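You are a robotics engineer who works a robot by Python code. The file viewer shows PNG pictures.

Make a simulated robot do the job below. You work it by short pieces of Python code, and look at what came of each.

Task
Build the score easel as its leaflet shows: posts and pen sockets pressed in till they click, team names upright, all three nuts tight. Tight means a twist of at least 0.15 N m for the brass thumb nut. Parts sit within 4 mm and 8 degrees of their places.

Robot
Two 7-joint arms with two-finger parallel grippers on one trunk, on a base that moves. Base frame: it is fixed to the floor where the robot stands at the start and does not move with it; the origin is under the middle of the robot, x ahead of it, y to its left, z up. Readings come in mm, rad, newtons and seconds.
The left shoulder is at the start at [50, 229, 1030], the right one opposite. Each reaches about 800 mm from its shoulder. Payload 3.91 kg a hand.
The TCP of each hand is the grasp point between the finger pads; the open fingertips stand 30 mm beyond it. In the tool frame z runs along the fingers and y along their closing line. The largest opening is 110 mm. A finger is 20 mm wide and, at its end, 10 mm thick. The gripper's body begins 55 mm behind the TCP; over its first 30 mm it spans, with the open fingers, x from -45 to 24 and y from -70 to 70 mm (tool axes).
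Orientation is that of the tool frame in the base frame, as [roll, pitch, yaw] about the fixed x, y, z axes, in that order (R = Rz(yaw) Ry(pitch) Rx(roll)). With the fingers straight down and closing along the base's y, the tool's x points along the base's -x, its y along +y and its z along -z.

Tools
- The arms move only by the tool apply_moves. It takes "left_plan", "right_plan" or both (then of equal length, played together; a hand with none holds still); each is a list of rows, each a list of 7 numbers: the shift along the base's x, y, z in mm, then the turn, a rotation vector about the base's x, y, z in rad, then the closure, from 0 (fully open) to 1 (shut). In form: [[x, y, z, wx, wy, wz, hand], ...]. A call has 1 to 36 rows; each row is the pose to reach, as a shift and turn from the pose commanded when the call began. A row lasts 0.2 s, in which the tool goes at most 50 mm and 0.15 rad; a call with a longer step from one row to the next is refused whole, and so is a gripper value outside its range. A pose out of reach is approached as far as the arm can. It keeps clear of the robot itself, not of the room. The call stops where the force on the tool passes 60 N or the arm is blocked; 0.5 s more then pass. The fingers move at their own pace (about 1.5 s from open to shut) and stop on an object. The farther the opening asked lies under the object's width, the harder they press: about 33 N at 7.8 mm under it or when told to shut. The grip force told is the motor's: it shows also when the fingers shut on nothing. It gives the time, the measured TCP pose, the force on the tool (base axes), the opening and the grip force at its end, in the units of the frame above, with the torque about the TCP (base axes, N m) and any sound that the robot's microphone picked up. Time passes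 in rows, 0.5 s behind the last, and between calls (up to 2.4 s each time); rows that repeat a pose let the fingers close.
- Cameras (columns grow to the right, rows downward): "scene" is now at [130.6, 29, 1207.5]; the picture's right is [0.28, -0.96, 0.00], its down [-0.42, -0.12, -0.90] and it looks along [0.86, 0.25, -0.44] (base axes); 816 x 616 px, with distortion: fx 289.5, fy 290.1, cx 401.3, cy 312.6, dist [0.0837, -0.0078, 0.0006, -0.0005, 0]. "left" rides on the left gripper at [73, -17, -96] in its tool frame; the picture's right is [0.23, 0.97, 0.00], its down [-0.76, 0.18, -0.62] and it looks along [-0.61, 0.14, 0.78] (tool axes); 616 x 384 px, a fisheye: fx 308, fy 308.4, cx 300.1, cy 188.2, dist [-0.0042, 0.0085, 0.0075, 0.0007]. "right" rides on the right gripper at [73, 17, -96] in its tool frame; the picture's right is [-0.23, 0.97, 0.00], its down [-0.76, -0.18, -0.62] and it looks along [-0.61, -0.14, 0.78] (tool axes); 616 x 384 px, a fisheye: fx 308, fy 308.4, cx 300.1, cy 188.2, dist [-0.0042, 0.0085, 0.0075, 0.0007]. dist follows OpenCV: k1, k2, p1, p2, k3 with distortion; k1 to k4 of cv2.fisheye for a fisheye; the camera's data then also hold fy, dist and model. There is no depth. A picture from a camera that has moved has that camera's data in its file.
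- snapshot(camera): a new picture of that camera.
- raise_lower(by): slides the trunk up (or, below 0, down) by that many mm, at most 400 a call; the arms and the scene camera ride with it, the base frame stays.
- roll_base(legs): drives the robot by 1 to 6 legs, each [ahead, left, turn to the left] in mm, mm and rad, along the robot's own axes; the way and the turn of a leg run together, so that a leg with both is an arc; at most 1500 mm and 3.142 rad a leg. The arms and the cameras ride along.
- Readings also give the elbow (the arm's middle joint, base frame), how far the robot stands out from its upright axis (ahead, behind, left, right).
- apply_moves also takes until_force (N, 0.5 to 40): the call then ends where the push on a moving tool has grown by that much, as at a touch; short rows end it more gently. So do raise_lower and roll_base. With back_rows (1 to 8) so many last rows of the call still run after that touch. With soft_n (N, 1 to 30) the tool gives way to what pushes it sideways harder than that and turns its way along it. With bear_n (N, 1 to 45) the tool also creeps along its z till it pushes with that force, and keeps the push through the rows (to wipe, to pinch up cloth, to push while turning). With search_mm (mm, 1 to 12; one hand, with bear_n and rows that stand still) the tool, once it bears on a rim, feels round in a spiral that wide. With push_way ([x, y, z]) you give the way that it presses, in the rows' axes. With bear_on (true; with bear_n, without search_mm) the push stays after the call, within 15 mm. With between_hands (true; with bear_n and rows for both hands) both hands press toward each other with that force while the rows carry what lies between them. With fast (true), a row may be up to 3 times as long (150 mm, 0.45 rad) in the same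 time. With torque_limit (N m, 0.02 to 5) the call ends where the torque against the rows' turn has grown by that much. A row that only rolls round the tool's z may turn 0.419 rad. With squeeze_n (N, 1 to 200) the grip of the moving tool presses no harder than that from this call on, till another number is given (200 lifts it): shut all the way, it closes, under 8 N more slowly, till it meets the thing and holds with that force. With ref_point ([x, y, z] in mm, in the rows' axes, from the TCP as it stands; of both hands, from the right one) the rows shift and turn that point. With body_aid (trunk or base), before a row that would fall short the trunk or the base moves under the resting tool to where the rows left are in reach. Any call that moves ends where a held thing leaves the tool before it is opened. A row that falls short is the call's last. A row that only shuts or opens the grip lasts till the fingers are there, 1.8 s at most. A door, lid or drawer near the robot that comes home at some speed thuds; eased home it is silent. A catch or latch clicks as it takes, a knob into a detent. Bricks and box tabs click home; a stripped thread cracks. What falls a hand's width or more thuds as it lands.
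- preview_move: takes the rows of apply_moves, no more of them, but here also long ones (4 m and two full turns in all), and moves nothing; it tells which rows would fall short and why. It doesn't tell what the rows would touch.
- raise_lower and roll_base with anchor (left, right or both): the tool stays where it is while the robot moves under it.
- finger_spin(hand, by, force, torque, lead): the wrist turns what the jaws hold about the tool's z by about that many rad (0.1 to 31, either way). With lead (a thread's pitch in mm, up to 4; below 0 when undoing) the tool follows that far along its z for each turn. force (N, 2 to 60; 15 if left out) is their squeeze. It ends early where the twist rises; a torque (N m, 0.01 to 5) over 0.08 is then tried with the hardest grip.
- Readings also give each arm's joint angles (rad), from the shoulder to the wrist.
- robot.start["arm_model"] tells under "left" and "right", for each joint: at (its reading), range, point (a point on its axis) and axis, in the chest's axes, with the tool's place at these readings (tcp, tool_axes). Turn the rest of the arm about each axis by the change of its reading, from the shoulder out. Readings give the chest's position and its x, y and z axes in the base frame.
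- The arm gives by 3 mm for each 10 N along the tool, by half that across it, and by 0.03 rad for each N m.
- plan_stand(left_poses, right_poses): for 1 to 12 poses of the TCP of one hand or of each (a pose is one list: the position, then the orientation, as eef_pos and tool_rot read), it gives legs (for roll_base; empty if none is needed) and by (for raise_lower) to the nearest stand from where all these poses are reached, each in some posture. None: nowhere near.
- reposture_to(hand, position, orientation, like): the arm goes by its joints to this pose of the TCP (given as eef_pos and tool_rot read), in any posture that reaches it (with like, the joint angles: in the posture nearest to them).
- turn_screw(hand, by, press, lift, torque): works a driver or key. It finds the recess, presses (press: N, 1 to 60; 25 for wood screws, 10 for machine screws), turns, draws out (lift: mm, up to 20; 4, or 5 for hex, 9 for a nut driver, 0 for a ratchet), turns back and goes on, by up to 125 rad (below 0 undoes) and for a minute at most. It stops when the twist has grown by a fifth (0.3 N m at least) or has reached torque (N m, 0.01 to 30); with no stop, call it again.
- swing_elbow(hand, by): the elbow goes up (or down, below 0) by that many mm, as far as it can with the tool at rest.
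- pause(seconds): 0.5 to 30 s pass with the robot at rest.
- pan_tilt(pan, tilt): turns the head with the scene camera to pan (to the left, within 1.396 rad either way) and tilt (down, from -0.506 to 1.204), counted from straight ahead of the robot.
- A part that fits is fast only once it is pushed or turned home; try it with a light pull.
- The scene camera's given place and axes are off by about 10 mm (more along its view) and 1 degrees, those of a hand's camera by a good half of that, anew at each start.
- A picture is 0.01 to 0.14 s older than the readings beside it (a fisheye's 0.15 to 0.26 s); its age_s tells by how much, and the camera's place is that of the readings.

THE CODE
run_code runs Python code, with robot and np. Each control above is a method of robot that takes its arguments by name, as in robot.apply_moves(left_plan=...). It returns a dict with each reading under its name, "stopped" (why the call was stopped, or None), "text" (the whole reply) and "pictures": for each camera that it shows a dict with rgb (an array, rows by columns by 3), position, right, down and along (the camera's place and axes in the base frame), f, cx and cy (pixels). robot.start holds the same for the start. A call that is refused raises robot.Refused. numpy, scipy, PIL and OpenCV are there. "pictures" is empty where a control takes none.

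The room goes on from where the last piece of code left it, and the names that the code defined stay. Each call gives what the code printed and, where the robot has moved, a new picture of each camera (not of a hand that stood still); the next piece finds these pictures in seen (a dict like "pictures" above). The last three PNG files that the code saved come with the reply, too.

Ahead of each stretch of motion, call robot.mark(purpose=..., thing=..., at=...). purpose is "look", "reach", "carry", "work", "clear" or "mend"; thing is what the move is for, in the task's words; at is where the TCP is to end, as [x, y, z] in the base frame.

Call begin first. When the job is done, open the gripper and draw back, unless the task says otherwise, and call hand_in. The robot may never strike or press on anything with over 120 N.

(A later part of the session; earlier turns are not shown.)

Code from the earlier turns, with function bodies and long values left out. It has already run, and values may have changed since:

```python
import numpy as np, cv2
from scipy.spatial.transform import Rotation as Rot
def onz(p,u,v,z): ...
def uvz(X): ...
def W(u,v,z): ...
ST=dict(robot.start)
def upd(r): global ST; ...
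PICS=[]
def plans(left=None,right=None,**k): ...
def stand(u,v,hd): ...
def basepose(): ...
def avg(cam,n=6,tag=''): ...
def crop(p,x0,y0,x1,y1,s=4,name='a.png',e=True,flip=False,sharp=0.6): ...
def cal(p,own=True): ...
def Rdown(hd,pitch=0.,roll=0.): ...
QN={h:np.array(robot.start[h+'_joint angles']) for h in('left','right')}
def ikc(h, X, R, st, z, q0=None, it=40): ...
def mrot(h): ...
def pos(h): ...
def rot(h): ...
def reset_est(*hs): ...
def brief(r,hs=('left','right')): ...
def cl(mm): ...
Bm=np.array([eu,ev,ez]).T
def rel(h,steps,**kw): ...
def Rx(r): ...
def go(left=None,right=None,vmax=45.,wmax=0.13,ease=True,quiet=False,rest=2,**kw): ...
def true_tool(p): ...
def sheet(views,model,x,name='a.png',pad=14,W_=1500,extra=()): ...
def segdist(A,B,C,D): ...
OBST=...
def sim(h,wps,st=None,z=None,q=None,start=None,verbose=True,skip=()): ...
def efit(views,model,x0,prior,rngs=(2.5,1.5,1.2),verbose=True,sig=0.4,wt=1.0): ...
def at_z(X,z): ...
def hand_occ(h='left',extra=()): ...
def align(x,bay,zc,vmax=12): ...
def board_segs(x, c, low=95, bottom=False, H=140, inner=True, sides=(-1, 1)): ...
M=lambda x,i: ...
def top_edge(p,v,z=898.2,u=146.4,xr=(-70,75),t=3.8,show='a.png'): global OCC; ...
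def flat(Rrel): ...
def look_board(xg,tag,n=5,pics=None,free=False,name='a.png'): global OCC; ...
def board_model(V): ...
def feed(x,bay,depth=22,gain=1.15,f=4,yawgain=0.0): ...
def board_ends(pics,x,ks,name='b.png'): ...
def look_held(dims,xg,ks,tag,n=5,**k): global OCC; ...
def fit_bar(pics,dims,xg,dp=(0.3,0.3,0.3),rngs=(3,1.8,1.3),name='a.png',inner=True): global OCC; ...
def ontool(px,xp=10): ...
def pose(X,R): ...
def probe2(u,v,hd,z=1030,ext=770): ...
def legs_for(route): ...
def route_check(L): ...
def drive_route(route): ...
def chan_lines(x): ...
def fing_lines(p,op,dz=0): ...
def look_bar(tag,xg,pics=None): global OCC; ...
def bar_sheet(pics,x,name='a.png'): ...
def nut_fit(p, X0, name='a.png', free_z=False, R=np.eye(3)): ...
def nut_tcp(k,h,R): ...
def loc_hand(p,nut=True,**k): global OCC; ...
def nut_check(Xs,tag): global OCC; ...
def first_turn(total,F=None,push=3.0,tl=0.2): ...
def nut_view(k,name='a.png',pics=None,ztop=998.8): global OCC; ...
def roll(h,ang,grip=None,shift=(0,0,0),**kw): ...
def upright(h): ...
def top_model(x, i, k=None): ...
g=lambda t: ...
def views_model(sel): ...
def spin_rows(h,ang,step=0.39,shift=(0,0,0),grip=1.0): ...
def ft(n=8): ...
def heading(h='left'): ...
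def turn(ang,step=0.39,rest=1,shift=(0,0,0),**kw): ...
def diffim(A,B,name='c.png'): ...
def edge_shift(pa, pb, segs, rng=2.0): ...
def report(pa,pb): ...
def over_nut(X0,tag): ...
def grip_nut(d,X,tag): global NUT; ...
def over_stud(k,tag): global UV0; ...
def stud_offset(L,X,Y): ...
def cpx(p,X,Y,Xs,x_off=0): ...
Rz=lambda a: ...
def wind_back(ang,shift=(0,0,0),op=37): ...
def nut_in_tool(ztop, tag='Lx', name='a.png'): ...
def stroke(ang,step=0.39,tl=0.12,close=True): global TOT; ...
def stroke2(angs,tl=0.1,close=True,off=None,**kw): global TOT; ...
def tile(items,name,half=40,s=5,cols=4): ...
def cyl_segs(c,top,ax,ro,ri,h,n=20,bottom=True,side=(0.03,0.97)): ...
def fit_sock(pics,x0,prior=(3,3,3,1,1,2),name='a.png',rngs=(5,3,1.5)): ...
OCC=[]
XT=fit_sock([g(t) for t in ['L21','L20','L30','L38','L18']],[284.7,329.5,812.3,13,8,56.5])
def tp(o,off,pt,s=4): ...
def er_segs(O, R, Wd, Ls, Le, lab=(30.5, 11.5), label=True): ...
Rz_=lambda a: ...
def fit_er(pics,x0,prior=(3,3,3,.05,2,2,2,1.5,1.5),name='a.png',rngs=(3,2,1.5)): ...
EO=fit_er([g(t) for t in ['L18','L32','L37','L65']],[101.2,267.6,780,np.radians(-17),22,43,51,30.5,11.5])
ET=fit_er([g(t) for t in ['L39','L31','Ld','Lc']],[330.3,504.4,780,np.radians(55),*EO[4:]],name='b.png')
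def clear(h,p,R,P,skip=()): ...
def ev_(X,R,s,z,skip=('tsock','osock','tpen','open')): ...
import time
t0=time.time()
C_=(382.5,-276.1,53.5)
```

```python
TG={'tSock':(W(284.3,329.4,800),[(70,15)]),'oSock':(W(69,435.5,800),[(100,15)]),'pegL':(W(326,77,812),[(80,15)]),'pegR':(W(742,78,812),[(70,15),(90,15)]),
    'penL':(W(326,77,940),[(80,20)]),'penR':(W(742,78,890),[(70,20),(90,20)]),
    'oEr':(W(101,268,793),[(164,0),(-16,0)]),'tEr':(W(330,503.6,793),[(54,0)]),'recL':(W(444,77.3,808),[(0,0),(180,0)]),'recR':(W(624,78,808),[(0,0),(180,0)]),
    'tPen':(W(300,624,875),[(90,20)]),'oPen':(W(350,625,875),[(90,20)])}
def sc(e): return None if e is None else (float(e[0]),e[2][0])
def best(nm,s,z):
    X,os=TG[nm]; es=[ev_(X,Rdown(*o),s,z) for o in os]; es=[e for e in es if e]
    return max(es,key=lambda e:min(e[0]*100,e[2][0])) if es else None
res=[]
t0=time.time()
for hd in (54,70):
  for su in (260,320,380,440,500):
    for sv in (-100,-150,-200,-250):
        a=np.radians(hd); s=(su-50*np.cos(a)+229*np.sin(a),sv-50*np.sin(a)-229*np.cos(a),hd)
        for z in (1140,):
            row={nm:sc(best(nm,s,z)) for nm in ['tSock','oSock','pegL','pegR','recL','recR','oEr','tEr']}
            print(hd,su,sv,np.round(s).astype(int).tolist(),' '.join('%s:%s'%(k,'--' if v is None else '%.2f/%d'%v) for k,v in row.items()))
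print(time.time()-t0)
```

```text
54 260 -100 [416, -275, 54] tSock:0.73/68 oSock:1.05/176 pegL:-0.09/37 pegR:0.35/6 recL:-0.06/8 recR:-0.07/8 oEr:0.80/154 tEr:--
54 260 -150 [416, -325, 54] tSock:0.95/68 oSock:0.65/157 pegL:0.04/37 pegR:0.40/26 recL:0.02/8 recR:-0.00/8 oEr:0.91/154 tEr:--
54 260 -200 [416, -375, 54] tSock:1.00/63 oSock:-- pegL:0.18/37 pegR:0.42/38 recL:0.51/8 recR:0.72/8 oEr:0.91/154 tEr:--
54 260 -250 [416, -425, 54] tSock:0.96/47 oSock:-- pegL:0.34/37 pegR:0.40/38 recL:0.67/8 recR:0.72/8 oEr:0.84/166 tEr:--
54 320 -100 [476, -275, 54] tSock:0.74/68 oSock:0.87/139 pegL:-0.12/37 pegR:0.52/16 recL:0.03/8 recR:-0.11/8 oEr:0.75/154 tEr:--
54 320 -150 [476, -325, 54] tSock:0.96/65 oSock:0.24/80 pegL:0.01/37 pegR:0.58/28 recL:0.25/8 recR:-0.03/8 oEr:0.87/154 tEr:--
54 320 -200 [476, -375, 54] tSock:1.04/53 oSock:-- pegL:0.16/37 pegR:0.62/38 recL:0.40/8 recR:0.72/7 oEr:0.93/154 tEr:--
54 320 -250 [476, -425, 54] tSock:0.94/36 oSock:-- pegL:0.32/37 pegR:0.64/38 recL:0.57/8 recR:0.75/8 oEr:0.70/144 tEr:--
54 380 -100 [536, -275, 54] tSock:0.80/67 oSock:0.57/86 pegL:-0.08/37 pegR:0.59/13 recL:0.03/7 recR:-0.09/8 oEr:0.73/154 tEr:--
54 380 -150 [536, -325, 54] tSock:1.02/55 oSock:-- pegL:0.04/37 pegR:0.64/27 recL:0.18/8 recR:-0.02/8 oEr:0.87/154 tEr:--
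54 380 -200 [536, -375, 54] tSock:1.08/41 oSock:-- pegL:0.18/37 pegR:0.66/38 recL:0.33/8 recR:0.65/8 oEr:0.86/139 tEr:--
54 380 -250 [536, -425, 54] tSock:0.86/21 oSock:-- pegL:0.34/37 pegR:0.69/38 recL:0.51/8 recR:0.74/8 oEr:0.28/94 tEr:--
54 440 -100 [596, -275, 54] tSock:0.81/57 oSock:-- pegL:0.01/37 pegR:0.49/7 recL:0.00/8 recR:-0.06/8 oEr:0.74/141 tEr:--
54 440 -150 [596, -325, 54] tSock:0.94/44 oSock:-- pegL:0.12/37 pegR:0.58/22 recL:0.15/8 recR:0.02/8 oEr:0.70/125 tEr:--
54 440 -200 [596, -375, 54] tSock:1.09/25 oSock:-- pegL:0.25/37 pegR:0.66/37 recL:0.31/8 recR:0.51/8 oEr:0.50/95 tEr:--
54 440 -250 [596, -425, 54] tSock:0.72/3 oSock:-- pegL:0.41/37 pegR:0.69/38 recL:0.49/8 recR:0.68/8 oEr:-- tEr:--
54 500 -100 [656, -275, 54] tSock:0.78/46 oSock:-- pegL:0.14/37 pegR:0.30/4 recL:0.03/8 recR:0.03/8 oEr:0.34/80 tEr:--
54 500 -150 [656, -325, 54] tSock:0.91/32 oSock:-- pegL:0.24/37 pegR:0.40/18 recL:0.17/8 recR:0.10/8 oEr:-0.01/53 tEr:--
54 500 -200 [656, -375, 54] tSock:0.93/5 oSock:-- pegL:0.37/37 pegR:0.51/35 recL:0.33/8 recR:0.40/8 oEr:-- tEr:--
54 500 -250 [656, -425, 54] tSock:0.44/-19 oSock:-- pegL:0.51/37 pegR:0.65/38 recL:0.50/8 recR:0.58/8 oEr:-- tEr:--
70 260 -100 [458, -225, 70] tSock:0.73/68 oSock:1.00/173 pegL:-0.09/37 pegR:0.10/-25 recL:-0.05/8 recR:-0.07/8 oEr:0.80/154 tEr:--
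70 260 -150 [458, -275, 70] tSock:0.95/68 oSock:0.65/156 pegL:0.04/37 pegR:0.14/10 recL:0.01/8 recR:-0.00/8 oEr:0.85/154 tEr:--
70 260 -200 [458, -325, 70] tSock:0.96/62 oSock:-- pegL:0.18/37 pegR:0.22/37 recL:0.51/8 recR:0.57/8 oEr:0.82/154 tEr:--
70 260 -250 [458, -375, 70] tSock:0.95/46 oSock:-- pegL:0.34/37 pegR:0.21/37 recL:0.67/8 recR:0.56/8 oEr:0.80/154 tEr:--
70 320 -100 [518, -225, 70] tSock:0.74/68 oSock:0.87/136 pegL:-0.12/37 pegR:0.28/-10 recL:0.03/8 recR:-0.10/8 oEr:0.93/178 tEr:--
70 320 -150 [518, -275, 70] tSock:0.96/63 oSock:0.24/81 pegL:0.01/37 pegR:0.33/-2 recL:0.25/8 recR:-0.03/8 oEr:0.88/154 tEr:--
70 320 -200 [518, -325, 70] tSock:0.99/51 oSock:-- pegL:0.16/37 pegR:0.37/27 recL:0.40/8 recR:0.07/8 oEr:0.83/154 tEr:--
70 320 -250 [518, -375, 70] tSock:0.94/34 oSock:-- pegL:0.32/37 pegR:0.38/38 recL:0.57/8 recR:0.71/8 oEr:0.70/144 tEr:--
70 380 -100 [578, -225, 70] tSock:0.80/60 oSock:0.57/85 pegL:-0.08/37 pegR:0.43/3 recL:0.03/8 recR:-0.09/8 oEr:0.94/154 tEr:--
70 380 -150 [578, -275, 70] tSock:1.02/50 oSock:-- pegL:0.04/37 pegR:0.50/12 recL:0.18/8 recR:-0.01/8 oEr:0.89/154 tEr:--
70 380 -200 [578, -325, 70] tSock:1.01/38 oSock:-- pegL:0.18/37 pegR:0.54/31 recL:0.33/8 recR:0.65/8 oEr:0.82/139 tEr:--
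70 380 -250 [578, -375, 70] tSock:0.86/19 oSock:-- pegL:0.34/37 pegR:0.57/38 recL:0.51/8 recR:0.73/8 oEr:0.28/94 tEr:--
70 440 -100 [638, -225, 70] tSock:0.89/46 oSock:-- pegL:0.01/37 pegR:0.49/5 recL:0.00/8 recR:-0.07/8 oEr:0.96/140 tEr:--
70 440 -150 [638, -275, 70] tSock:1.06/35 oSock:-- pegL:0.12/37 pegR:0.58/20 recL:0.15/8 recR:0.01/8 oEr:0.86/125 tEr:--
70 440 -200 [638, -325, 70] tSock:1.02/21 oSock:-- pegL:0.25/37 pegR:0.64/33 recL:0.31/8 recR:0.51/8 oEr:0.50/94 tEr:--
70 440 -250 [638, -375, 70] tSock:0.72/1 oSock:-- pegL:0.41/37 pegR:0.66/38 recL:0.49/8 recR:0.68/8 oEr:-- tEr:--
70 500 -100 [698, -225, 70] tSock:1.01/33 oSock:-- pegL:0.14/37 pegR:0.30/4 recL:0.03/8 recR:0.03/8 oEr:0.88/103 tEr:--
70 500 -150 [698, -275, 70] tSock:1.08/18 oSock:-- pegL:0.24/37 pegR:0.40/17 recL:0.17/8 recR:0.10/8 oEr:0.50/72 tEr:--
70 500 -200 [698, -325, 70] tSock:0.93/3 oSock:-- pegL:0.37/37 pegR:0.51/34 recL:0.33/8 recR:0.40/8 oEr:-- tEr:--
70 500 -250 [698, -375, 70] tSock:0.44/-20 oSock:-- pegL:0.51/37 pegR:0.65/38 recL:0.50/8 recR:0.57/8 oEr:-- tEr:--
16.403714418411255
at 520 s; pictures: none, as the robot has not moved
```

```python
TG={'tSock':(W(284.3,329.4,800),[(70,15)]),'oSock':(W(69,435.5,800),[(100,15)]),'pegL':(W(326,77,812),[(100,15)]),'pegR':(W(742,78,812),[(70,15),(90,15)]),
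    'tPen':(W(300,624,875),[(80,30)]),'oPen':(W(350,625,875),[(80,30)]),'penL':(W(326,77,940),[(110,30),(140,30)]),'penR':(W(742,78,890),[(60,30),(90,30)]),
    'oEr':(W(101,268,793),[(164,0),(-16,0)]),'tEr':(W(330,503.6,793),[(54,15)]),'recL':(W(444,77.3,808),[(0,0),(180,0)]),'recR':(W(624,78,808),[(0,15)])}
def stand_of(su,sv,hd):
    a=np.radians(hd); return (su-50*np.cos(a)+229*np.sin(a),sv-50*np.sin(a)-229*np.cos(a),hd)
t0=time.time(); res=[]
for hd in (40,54):
  for su in (130,180,230):
    for sv in (-100,-70,-40):
        s=stand_of(su,sv,hd)
        for z in (1180,1220,1260):
            row={nm:sc(best(nm,s,z)) for nm in TG}
            w=min([-99 if v is None else min(v[0]*100,v[1]*2+15) for v in row.values()])
            res.append((w,hd,su,sv,z,s,row))
res.sort(key=lambda a:-a[0])
for w,hd,su,sv,z,s,row in res[:14]: print(round(w),hd,su,sv,z,np.round(s).astype(int).tolist(),' '.join('%s:%s'%(k,'--' if v is None else '%.2f/%d'%v) for k,v in row.items()))
for w,hd,su,sv,z,s,row in res:
    if hd==54 and su==230 and sv==-100: print('C',z,' '.join('%s:%s'%(k,'--' if v is None else '%.2f/%d'%v) for k,v in row.items()))
print(time.time()-t0)
```

```text
-25 40 230 -40 1220 [339, -248, 40] tSock:0.68/68 oSock:0.95/218 pegL:0.11/25 pegR:0.34/32 tPen:0.47/121 oPen:0.30/103 penL:-0.18/69 penR:0.49/56 oEr:0.71/154 tEr:0.89/133 recL:0.09/8 recR:0.80/-20
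-29 40 180 -40 1180 [289, -248, 40] tSock:0.62/68 oSock:0.89/218 pegL:0.08/11 pegR:0.25/24 tPen:0.54/126 oPen:0.30/96 penL:-0.13/69 penR:0.36/53 oEr:0.56/154 tEr:0.95/141 recL:-0.01/8 recR:0.82/-22
-33 54 230 -40 1220 [386, -215, 54] tSock:0.68/68 oSock:1.14/216 pegL:0.11/27 pegR:0.13/17 tPen:0.47/119 oPen:0.30/103 penL:-0.18/69 penR:0.28/34 oEr:0.71/154 tEr:0.89/128 recL:0.11/8 recR:0.73/-24
-35 40 230 -40 1180 [339, -248, 40] tSock:0.58/68 oSock:0.84/196 pegL:-0.01/18 pegR:0.38/20 tPen:0.63/112 oPen:0.52/94 penL:-0.26/63 penR:0.49/56 oEr:0.61/154 tEr:1.01/125 recL:-0.05/8 recR:0.71/-25
-41 54 180 -40 1180 [336, -215, 54] tSock:0.62/68 oSock:1.05/218 pegL:0.08/11 pegR:0.02/17 tPen:0.54/124 oPen:0.30/96 penL:-0.13/69 penR:0.14/27 oEr:0.56/154 tEr:0.95/139 recL:-0.00/8 recR:0.60/-28
-45 54 230 -40 1180 [386, -215, 54] tSock:0.58/68 oSock:1.03/195 pegL:-0.01/19 pegR:0.16/-4 tPen:0.63/109 oPen:0.52/92 penL:-0.26/62 penR:0.28/38 oEr:0.61/154 tEr:1.01/120 recL:0.00/8 recR:0.71/-30
-99 40 130 -100 1180 [239, -308, 40] tSock:0.90/68 oSock:1.12/259 pegL:0.28/28 pegR:-- tPen:-- oPen:-- penL:0.10/69 penR:0.23/56 oEr:0.75/185 tEr:-- recL:-0.01/8 recR:0.73/-5
-99 40 130 -100 1220 [239, -308, 40] tSock:1.00/68 oSock:1.04/259 pegL:0.38/32 pegR:-- tPen:-- oPen:-- penL:0.15/69 penR:0.18/56 oEr:0.84/184 tEr:-- recL:0.10/8 recR:0.69/1
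-99 40 130 -100 1260 [239, -308, 40] tSock:1.11/68 oSock:0.90/257 pegL:0.49/37 pegR:-- tPen:-- oPen:-- penL:0.18/69 penR:0.07/56 oEr:0.95/185 tEr:-- recL:0.23/8 recR:0.64/4
-99 40 130 -70 1180 [239, -278, 40] tSock:0.79/68 oSock:1.03/256 pegL:0.24/19 pegR:-- tPen:-- oPen:-- penL:0.02/69 penR:0.21/56 oEr:0.63/184 tEr:0.54/121 recL:-0.01/8 recR:0.70/-12
-99 40 130 -70 1220 [239, -278, 40] tSock:0.88/68 oSock:1.14/259 pegL:0.34/25 pegR:-- tPen:-- oPen:-- penL:0.05/69 penR:0.16/56 oEr:0.73/184 tEr:0.17/90 recL:0.09/8 recR:0.67/-4
-99 40 130 -70 1260 [239, -278, 40] tSock:0.99/68 oSock:1.09/259 pegL:0.45/30 pegR:-- tPen:-- oPen:-- penL:0.11/69 penR:0.07/56 oEr:0.84/185 tEr:-- recL:0.22/8 recR:0.62/0
-99 40 130 -40 1180 [239, -248, 40] tSock:0.68/68 oSock:0.96/245 pegL:0.21/9 pegR:-- tPen:0.33/130 oPen:-- penL:-0.09/69 penR:0.17/56 oEr:0.53/185 tEr:0.84/156 recL:-0.02/8 recR:0.67/-18
-99 40 130 -40 1220 [239, -248, 40] tSock:0.77/68 oSock:1.06/259 pegL:0.31/16 pegR:-- tPen:-- oPen:-- penL:-0.04/69 penR:0.13/56 oEr:0.62/184 tEr:0.68/153 recL:0.09/8 recR:0.64/-10
C 1180 tSock:0.81/68 oSock:1.02/204 pegL:0.08/37 pegR:0.22/24 tPen:-- oPen:-- penL:-0.15/56 penR:0.38/44 oEr:0.83/154 tEr:0.41/61 recL:0.01/8 recR:0.81/-17
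C 1220 tSock:0.90/68 oSock:0.90/211 pegL:0.19/37 pegR:0.26/35 tPen:-- oPen:-- penL:-0.10/56 penR:0.37/53 oEr:0.93/154 tEr:-- recL:0.10/8 recR:0.80/-10
C 1260 tSock:1.02/68 oSock:0.73/211 pegL:0.31/37 pegR:0.20/37 tPen:-- oPen:-- penL:-0.02/69 penR:0.35/56 oEr:1.04/154 tEr:-- recL:0.21/8 recR:0.76/-2
33.02783679962158
at 520 s; pictures: none, as the robot has not moved
```

```python
print(robot.start['right_eef_pos'],robot.start['right_tool_rot'],robot.start['chest position'],robot.start['right_joint angles'])
x,y,h=basepose(); Rb=Rot.from_euler('z',h).as_matrix()
print('right now in base',Rb.T@(pos('right')-[x,y,0]),Rot.from_matrix(Rb.T@rot('right')).as_euler('xyz'),ST['right_joint angles'],Rb.T@(np.array(ST['right_elbow'])-[x,y,0]))
print((Bm.T@rot('right')).round(2))
HM=-38.8; NM=W(534.3,144.6,1020.8)
Rn=lambda hd:Rdown(hd,0)
p0=pos('left')
wl=[(p0+[0,0,24],None,cl(44)),(at_z(NM,1046)+0.12*(at_z(p0,0)-at_z(NM,0)),Rn(HM-8),cl(44)),(at_z(NM,1040),Rn(HM),cl(44))]
sim('left',wl,skip=('nutR','nutM'))
```

```text
[416.6, -10.2, 1033.5] [-3.141, -0.001, -3.141] [0.6, 0.1, 1029.9] [1.908, 0.25, -1.379, 1.527, -1.243, 1.848, -1.785]
right now in base [ 454.9  -184.8  1039.75] [-2.91 -1.31  1.03] [1.881, 1.267, -2.114, 1.941, -0.072, 0.599, -1.604] [ 159.37 -521.37 1165.9 ]
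[[-0.1   0.81 -0.57]
 [ 0.24  0.58  0.78]
 [ 0.97 -0.06 -0.25]]
  at [ 741.  146. 1044.] q [ 1.66 -0.09 -1.35  0.8   1.49 -1.79 -2.55] elbow [ 449.  117. 1172.] err 0.000
  at [ 559.  145. 1046.] q [ 1.55  0.53 -1.24  1.75  1.61 -1.89 -0.53] elbow [ 280.  207. 1142.] err 0.000
  at [ 534.  145. 1040.] q [ 1.53  0.61 -1.23  1.84  1.62 -1.88 -0.38] elbow [ 256.  210. 1137.] err 0.001
  margin (np.float64(0.12), 6) maxerr 0.001 {}
at 520 s; pictures: none, as the robot has not moved
```

```python
robot.mark(purpose='clear',thing='right brass thumb nut',at=[float(v) for v in pos('left')+[0,0,108]])
r=rel('left',[((0,0,0),None,cl(44))])
r=upd(robot.raise_lower(by=108)); reset_est(); brief(r)
x,y,h=basepose(); Rb=Rot.from_euler('z',h).as_matrix()
PR=np.r_[x,y,0]+Rb@[335,-305,pos('right')[2]-30]; RR=Rot.from_euler('z',-0.45).as_matrix()@rot('right')
p0=pos('left')
wl=[(at_z(NM,1062)+0.1*(at_z(p0,0)-at_z(NM,0)),Rn(HM-6),cl(44)),(at_z(NM,1040),Rn(HM),cl(44))]
sim('left',wl,skip=('nutR','nutM')); sim('right',[(PR,RR)])
pl=plans(wl,[(PR,RR,None)]); print(len(pl['left_plan'])); print(robot.preview_move(**pl)['text'])
```

```text
t 520.5 stopped: None
  left uvz [ 740.75  146.41 1019.5 ] z [-0.004, -0.006, -1.0] y [0.577, -0.817, 0.003] Fuvz [ 0.26  0.17 -0.5 ] T [ 0.02  0.01 -0.01] open 43.9 gf 0.0 
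    q [1.613, -0.08, -1.368, 0.836, 1.475, -1.751, -2.546] elbow [ 447.  123. 1159.] chest 1141.6
  >> left joints allow a turn about the tool's z of: [0.349, -5.585]
  >> stops so far: 1
t 522.3 stopped: None
  left uvz [ 741.62  146.23 1126.3 ] z [-0.004, -0.006, -1.0] y [0.577, -0.817, 0.003] Fuvz [-0.73  0.42 -0.3 ] T [-0.01  0.02  0.02] open 43.9 gf 0.0 
    q [1.613, -0.075, -1.375, 0.845, 1.482, -1.747, -2.543] elbow [ 447.  121. 1264.] chest 1250.1
  right uvz [ 801.79  -19.96 1146.2 ] z [-0.572, 0.78, -0.253] y [0.814, 0.578, -0.059] Fuvz [ 0.24 -0.14 -1.5 ] T [-0.01  0.02  0.  ] open 110.0 gf 0.1 
    q [1.874, 1.267, -2.108, 1.941, -0.075, 0.599, -1.604] elbow [ 894. -457. 1273.] chest 1250.1
  >> stops so far: 1
  at [ 555.  145. 1062.] q [ 1.38  0.58 -1.33  1.81  1.45 -1.74 -0.51] elbow [ 265.  205. 1203.] err 0.001
  at [ 534.  145. 1040.] q [ 1.33  0.64 -1.34  1.88  1.41 -1.71 -0.41] elbow [ 242.  205. 1192.] err 0.000
  margin (np.float64(0.25), 6) maxerr 0.001 {}
  at [ 827. -188. 1116.] q [ 1.84  2.09 -2.09  2.33 -0.61  0.54 -1.29] elbow [ 742. -642. 1203.] err 0.000
  margin (np.float64(0.18), 4) maxerr 0.000 {}
16
every row is in reach
at 522 s; pictures: scene, right, left
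```

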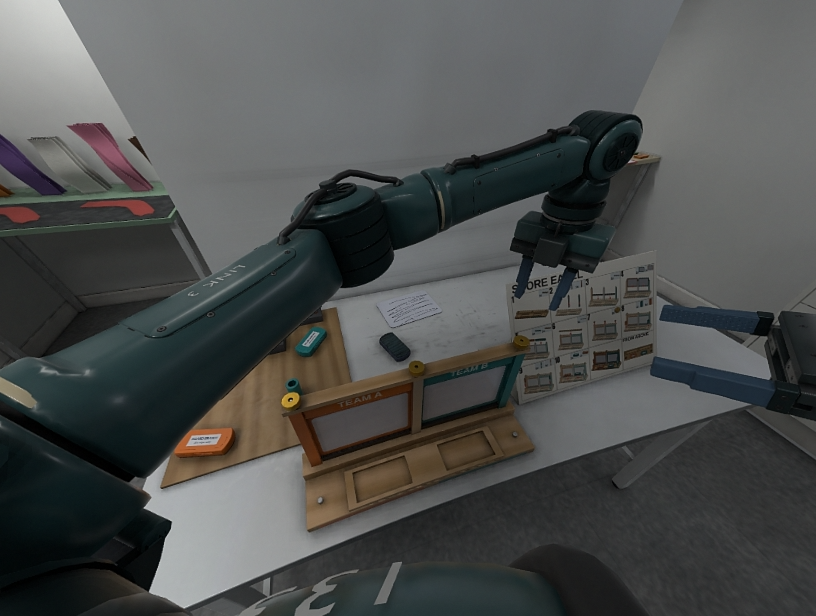

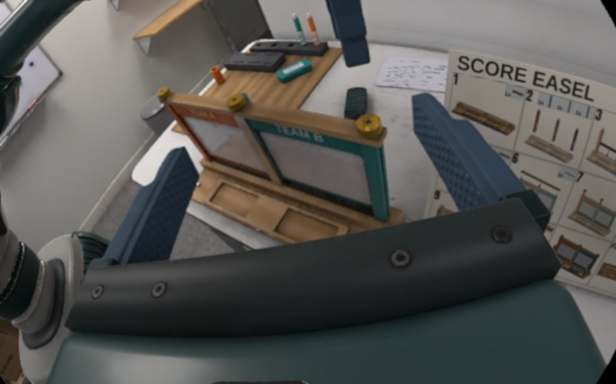

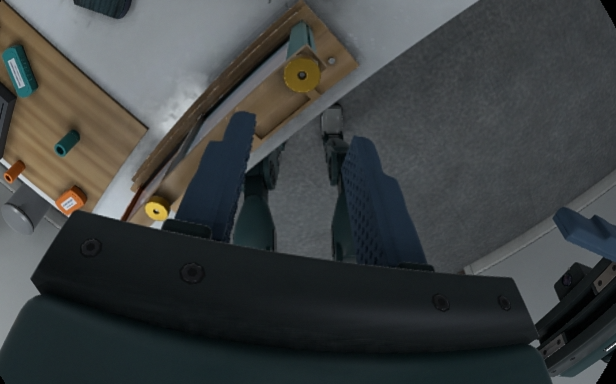

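```python
Rr=avg('right',4,'R80'); S=avg('scene',4,'S80')
PR=np.r_[x,y,0]+Rb@[360,-300,pos('right')[2]-30]
robot.mark(purpose='reach',thing='middle brass thumb nut',at=[float(v) for v in NM])
r=go(left=wl,right=[(PR,RR,None)],rest=3)
x_=nut_in_tool(999.0); print(uvz(true_tool(PICS[-1])[0]+true_tool(PICS[-1])[1]@x_[:3]))
```

```text
t 526.2 stopped: None
  left uvz [ 531.91  144.18 1040.7 ] z [-0.004, 0.003, -1.0] y [0.629, 0.777, -0.001] Fuvz [-0.3   0.75  0.1 ] T [ 0.   -0.01  0.01] open 43.9 gf 0.0 
    q [1.321, 0.642, -1.333, 1.888, 1.407, -1.719, -0.405] elbow [ 243.  203. 1192.] chest 1251.5
  right uvz [ 836.14 -165.95 1118.  ] z [-0.171, 0.952, -0.252] y [0.985, 0.163, -0.054] Fuvz [ 0.36  0.2  -0.6 ] T [ 0.01 -0.02 -0.01] open 110.0 gf 0.0 
    q [1.787, 1.965, -2.07, 2.293, -0.504, 0.445, -1.368] elbow [ 774. -624. 1220.] chest 1251.5
  >> left joints allow a turn about the tool's z of: [2.618, -3.491]
  >> right joints allow a turn about the tool's z of: [5.934, -2.269]
  >> stops so far: 1
nut in tool [-1.96  1.76 41.6  13.54]
[533.52 143.83 998.92]
at 526 s; pictures: scene, right, left, a.png
```

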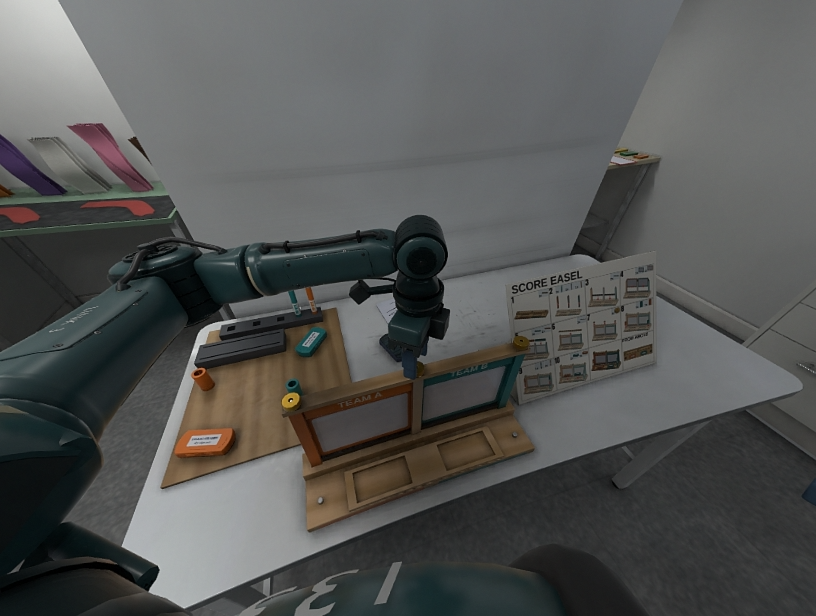

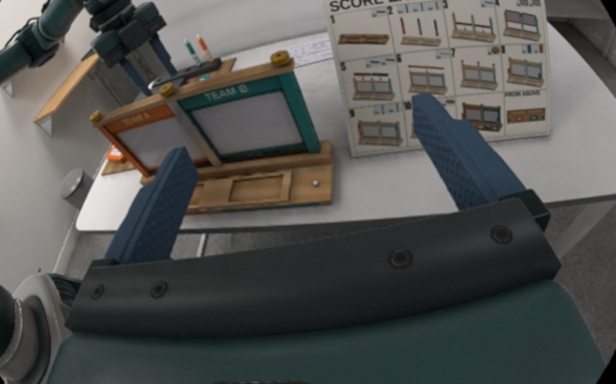

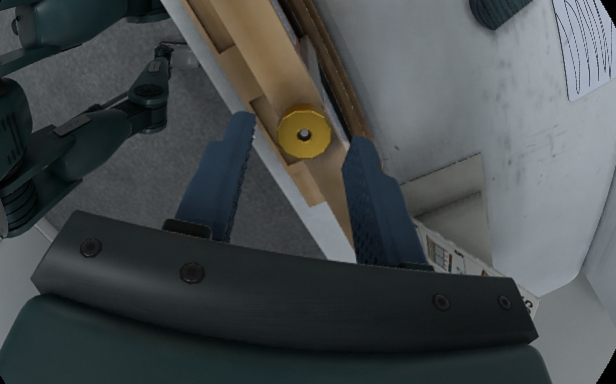

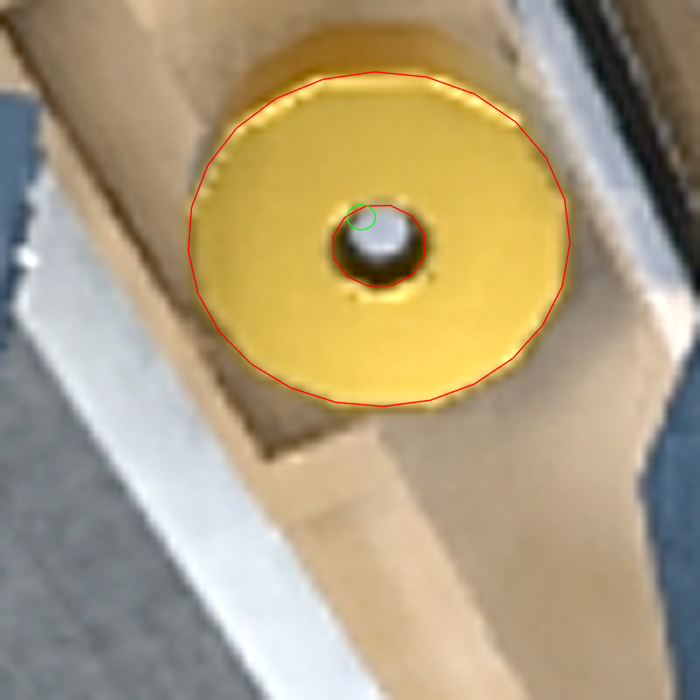

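```python
d=Bm.T@(mrot('left')@np.r_[x_[:2],0])*0.8; print(d)
r=rel('left',[((d[0],d[1],-8),None,cl(40)),((d[0],d[1],-16),None,None),((d[0],d[1],-20.3),None,None),((d[0],d[1],-20.3),None,1.0)])
robot.mark(purpose='work',thing='middle post',at=[float(v) for v in pos('left')-[0,0,5]])
r=rel('left',[((0,0,-k),None,1.0) for k in (1.5,3,4.5,6,7,7)])
```

```text
[ 2.11  0.11 -0.01]
t 527.6 stopped: None
  left uvz [ 534.85  144.04 1021.3 ] z [-0.003, 0.001, -1.0] y [0.629, 0.777, -0.001] Fuvz [ 0.65  0.28 -0.2 ] T [-0.03 -0.03 -0.04] open 25.7 gf 33.4 
    q [1.286, 0.639, -1.354, 1.873, 1.367, -1.684, -0.415] elbow [ 242.  204. 1183.] chest 1251.5
  >> left joints allow a turn about the tool's z of: [2.618, -3.491]
  >> stops so far: 1
t 528.9 stopped: None
  left uvz [ 534.94  144.06 1021.3 ] z [-0.004, 0.003, -1.0] y [0.629, 0.777, -0.001] Fuvz [-4.53 -0.49 16.2 ] T [-0.02  0.15 -0.03] open 25.6 gf 32.6 
    q [1.285, 0.635, -1.354, 1.868, 1.363, -1.684, -0.417] elbow [ 243.  200. 1183.] chest 1251.4
  >> left joints allow a turn about the tool's z of: [2.618, -3.491]
  >> stops so far: 1
at 529 s; pictures: scene, left
```

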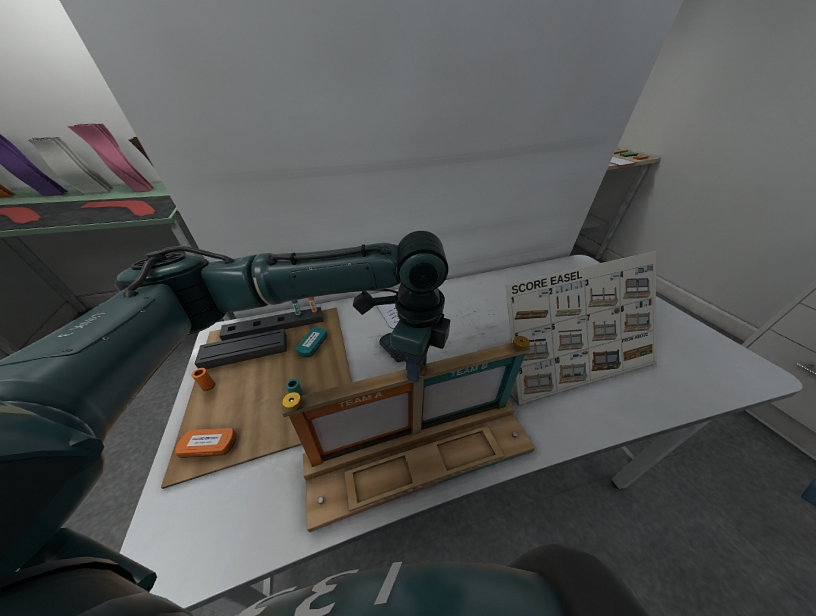

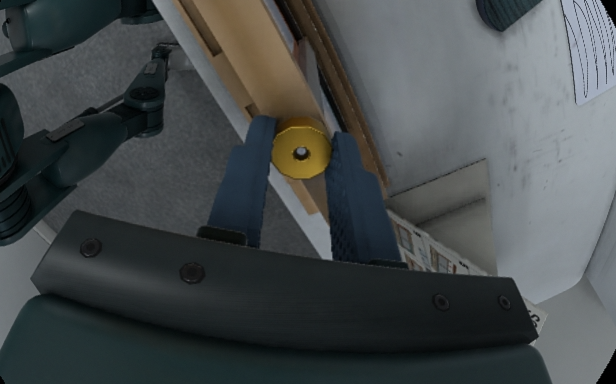

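```python
robot.mark(purpose='work',thing='middle brass thumb nut',at=[float(v) for v in pos('left')+[0,0,6.5]])
r=rel('left',[((0,0,3),None,1.0),((0,0,6.5),None,1.0),((0,0,6.5),(0,0,-0.05),1.0),((0,0,6.5),(0,0,-0.11),1.0),((0,0,6.5),(0,0,-0.11),1.0),((0,0,6.5),(0,0,-0.11),1.0)]); print(np.degrees(heading()))
```

```text
t 530.4 stopped: None
  left uvz [ 535.02  143.77 1021.3 ] z [-0.001, 0.002, -1.0] y [0.707, 0.708, 0.001] Fuvz [-3.15  1.33  1.5 ] T [-0.05 -0.    0.24] open 25.6 gf 32.8 
    q [1.288, 0.639, -1.356, 1.873, 1.367, -1.681, -0.518] elbow [ 242.  202. 1183.] chest 1251.4
  >> left joints allow a turn about the tool's z of: [2.443, -3.665]
  >> stops so far: 1
-44.96540983315403
at 530 s; pictures: scene, left
```

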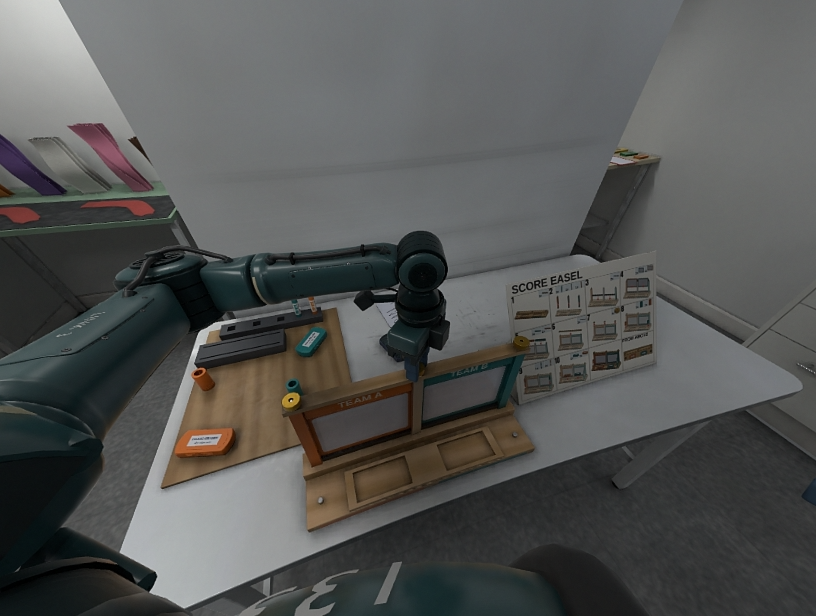

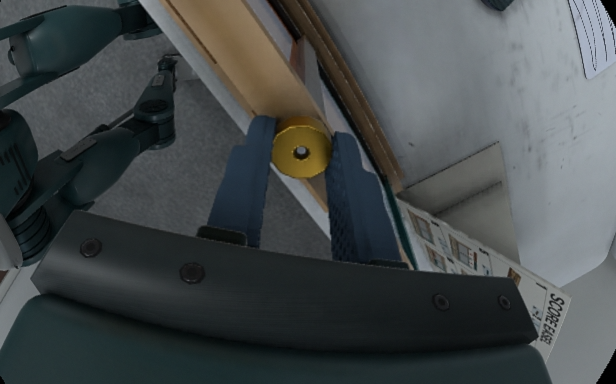

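```python
r=stroke2([0.035,0.07,0.07,0.07],tl=None,close=False)
```

```text
t 531.3 stopped: None
  left uvz [ 535.14  143.7  1021.3 ] z [-0.003, 0.003, -1.0] y [0.75, 0.662, -0.001] Fuvz [-2.26 -1.23  0.9 ] T [ 0.03 -0.07  0.38] open 25.7 gf 32.8 
    q [1.292, 0.637, -1.36, 1.871, 1.368, -1.681, -0.581] elbow [ 244.  207. 1185.] chest 1251.4
  >> left joints allow a turn about the tool's z of: [2.443, -3.665]
  >> stops so far: 1
turned 0.063 total 25.975 heading -48.6
at 531 s; pictures: scene, left
```

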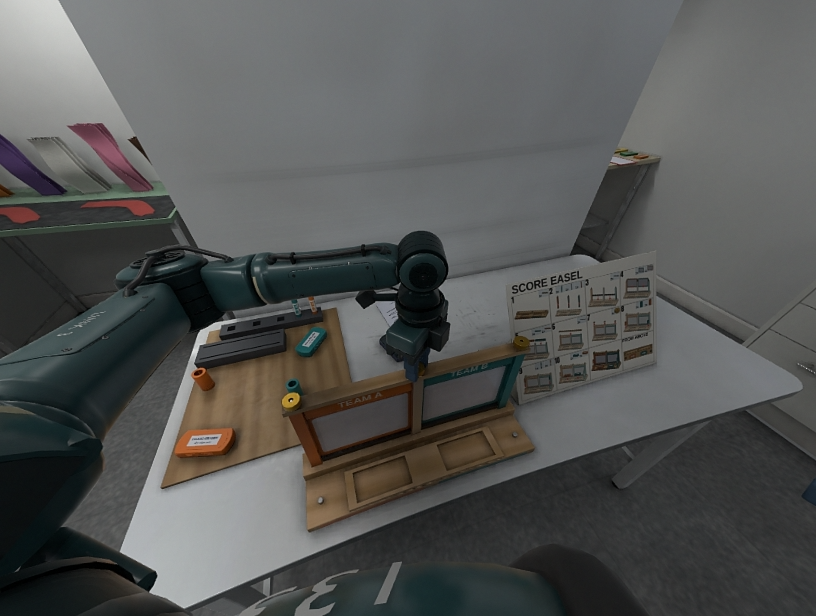

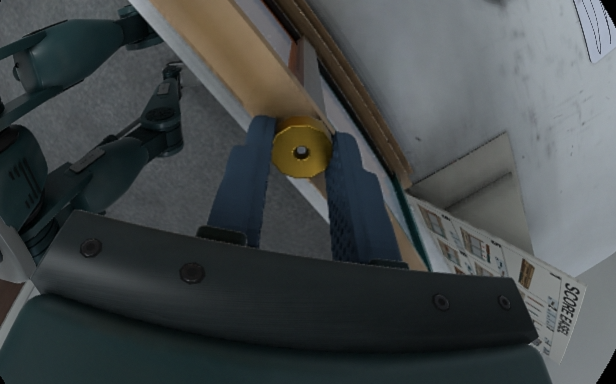

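```python
PS=10; HT=60
GT=W(XT[0],XT[1],801.5); RT=Rdown(HT,PS); p0=pos('left')
wl=[(p0+[0,0,26],None,cl(52)),(W(490,200,1052),Rdown(-25,2),cl(52)),(W(350,310,985),Rdown(35,8),cl(52)),(GT-RT[:,2]*85,RT,cl(52)),(GT-RT[:,2]*35,RT,cl(52)),(GT,RT,cl(52))]
q=sim('left',wl,skip=('nutM','tsock'))
pl=plans(wl); print(len(pl['left_plan'])); print(robot.preview_move(**pl)['text'])
# the carry
RP=Rdown(70,PS); GP=W(742,78,830)
wc=[(GT+[0,0,60],RT),(W(330,310,1000),None),(W(480,220,1075),Rdown(60,PS)),(W(620,90,1075),Rdown(65,PS)),(W(715,50,990),RP),(W(742,72,880),RP),(GP,RP)]
sim('left',wc,q=q,start=(GT,RT),skip=('tsock',))
crop(Rr,430,40,616,300,s=5,name='a.png')
```

```text
at [ 535.  144. 1047.] q [ 1.33  0.64 -1.33  1.88  1.42 -1.73 -0.57] elbow [ 245.  205. 1195.] err 0.001
  at [ 490.  200. 1052.] q [ 1.31  0.82 -1.27  1.86  1.44 -1.69 -0.37] elbow [ 186.  204. 1199.] err 0.001
  at [350. 310. 985.] q [ 1.08  1.24 -1.23  1.78  1.37 -1.35  0.21] elbow [  62.  158. 1202.] err 0.000
  at [277. 317. 885.] q [ 0.86  1.34 -1.32  1.72  1.23 -1.01  0.57] elbow [  33.  135. 1196.] err 0.000
  at [281. 324. 836.] q [ 0.81  1.24 -1.36  1.58  1.2  -0.92  0.56] elbow [  52.  143. 1171.] err 0.000
  at [284. 329. 802.] q [ 0.78  1.16 -1.37  1.46  1.19 -0.86  0.53] elbow [  68.  147. 1152.] err 0.000
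  margin (np.float64(0.28), 6) maxerr 0.001 {}
19
every row is in reach
  at [284. 329. 862.] q [ 0.85  1.26 -1.34  1.62  1.23 -0.98  0.55] elbow [  48.  143. 1181.] err 0.000
  at [ 330.  310. 1000.] q [ 1.08  1.31 -1.21  1.87  1.31 -1.36  0.67] elbow [  45.  148. 1211.] err 0.000
  at [ 480.  220. 1075.] q [ 1.28  0.87 -1.18  1.96  1.3  -1.72  1.12] elbow [ 170.  201. 1198.] err 0.000
  at [ 620.   90. 1075.] q [ 1.34  0.31 -1.28  1.8   1.22 -1.84  1.59] elbow [ 342.  183. 1189.] err 0.000
  at [715.  50. 990.] q [ 1.25 -0.01 -1.42  1.38  1.06 -1.67  1.63] elbow [ 423.  124. 1158.] err 0.000
  at [742.  72. 880.] q [ 1.12 -0.12 -1.52  1.01  0.96 -1.4   1.47] elbow [ 438.   88. 1119.] err 0.000
  at [742.  78. 830.] q [ 1.05 -0.17 -1.55  0.84  0.93 -1.28  1.4 ] elbow [ 443.   68. 1101.] err 0.000
  margin (np.float64(0.17), 6) maxerr 0.000 {'fore': (43, 'bar', [742.0, 78.0, 830.0]), 'wrist': (28, 'postR', [742.0, 78.0, 830.0]), 'body': (10, 'easel2', [742.0, 78.0, 830.0])}
at 531 s; pictures: scene, a.png
```

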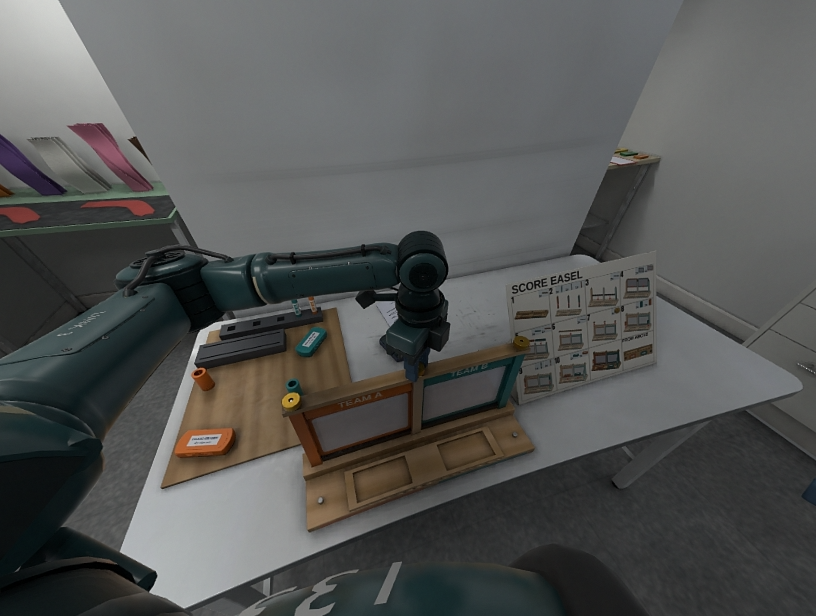

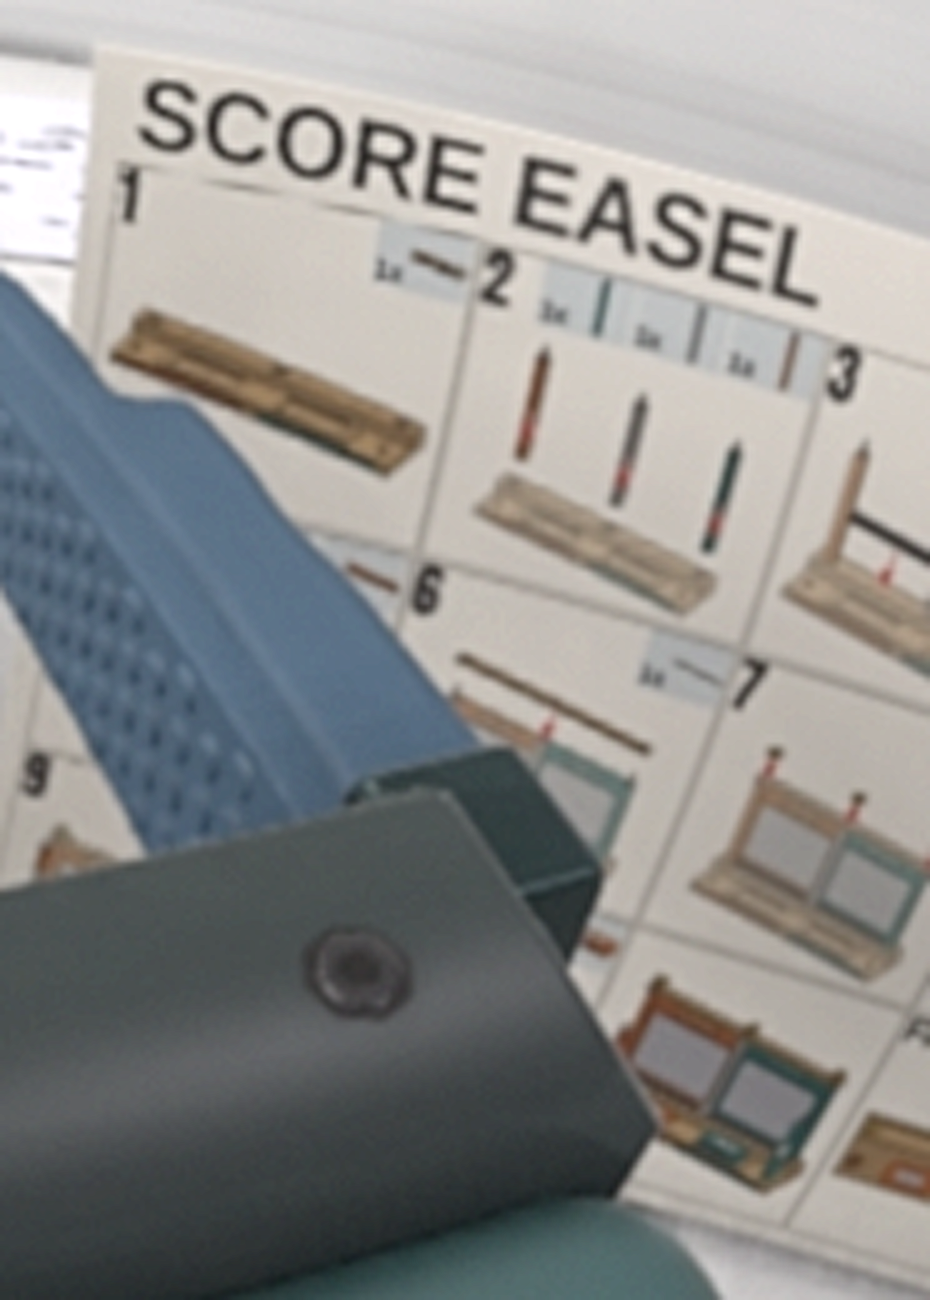

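```python
PS=14; RT=Rdown(HT,PS)
wl=[(p0+[0,0,26],None,cl(52)),(W(490,200,1052),Rdown(-25,3),cl(52)),(W(350,312,985),Rdown(35,10),cl(52)),(GT-RT[:,2]*85,RT,cl(52)),(GT-RT[:,2]*35,RT,cl(52)),(GT,RT,cl(52))]
sim('left',wl,skip=('nutM','tsock'),verbose=False)
robot.mark(purpose='clear',thing='middle brass thumb nut',at=[float(v) for v in p0+[0,0,26]])
rel('left',[((0,0,0),None,cl(52))],quiet=False)
robot.mark(purpose='reach',thing='teal pen socket',at=[float(v) for v in GT])
r=go(left=wl,rest=3)
def sock_in_tool(x0,prior=(3,3,3,0.004,0.004),tag='Ls',name='a.png',n=4,ro=14.75,ri=9.2,h=56.,R0=None,L=None,rngs=(6,3,1.5)):
    """x: top centre in tool axes (3), tilt of the axis about u and v (2)"""
    global OCC
    L=L or avg('left',n,tag); c=cal(L); t,R=true_tool(L)
    ax=lambda x:Bm@Rot.from_rotvec([x[3],x[4],0]).apply([0,0,1.])
    M=lambda x,i:cyl_segs(c,t+R@np.array(x[:3]),ax(x),ro,ri,h,side=None)
    OCC=hand_occ()[2:3]
    try: x=efit([(L,c)],M,x0,prior,rngs=rngs)
    finally: OCC=[]
    sheet([(L,c)],M,x,name,pad=25); top=t+R@x[:3]; print('top uvz',uvz(top),'bottom',uvz(top-h*ax(x))); return x
x0=rot('left').T@(W(XT[0],XT[1],811.6)-pos('left'))
xs=sock_in_tool(np.r_[x0,0,0],tag='L81')
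```

```text
margin (np.float64(0.28), 6) maxerr 0.001 {}
t 532.1 stopped: None
  left uvz [ 535.57  144.02 1020.3 ] z [-0.004, 0.002, -1.0] y [0.758, 0.653, -0.002] Fuvz [-1.1   0.22 -1.1 ] T [ 0.01 -0.04  0.02] open 51.8 gf 0.1 
    q [1.292, 0.635, -1.36, 1.871, 1.368, -1.681, -0.59] elbow [ 244.  207. 1185.] chest 1251.4
  >> left joints allow a turn about the tool's z of: [2.443, -3.665]
  >> stops so far: 1
t 536.6 stopped: None
  left uvz [284.38 330.77 796.6 ] z [0.117, 0.213, -0.97] y [-0.861, 0.508, 0.007] Fuvz [-0.96  0.88  0.1 ] T [ 0.05 -0.02  0.02] open 51.8 gf 0.0 
    q [0.768, 1.175, -1.4, 1.496, 1.11, -0.775, 0.597] elbow [  60.  145. 1153.] chest 1250.1
  >> left joints allow a turn about the tool's z of: [3.665, -2.443]
  >> stops so far: 1
efit n [158] med|e| 0.22 x [-2.8652, 0.086, -15.774, 0.0024, -0.0011] sd [0.216, 0.091, 0.315, 0.003, 0.002]
top uvz [284.26 329.1  812.71] bottom [284.32 329.23 756.71]
at 537 s; pictures: scene, left, a.png
```

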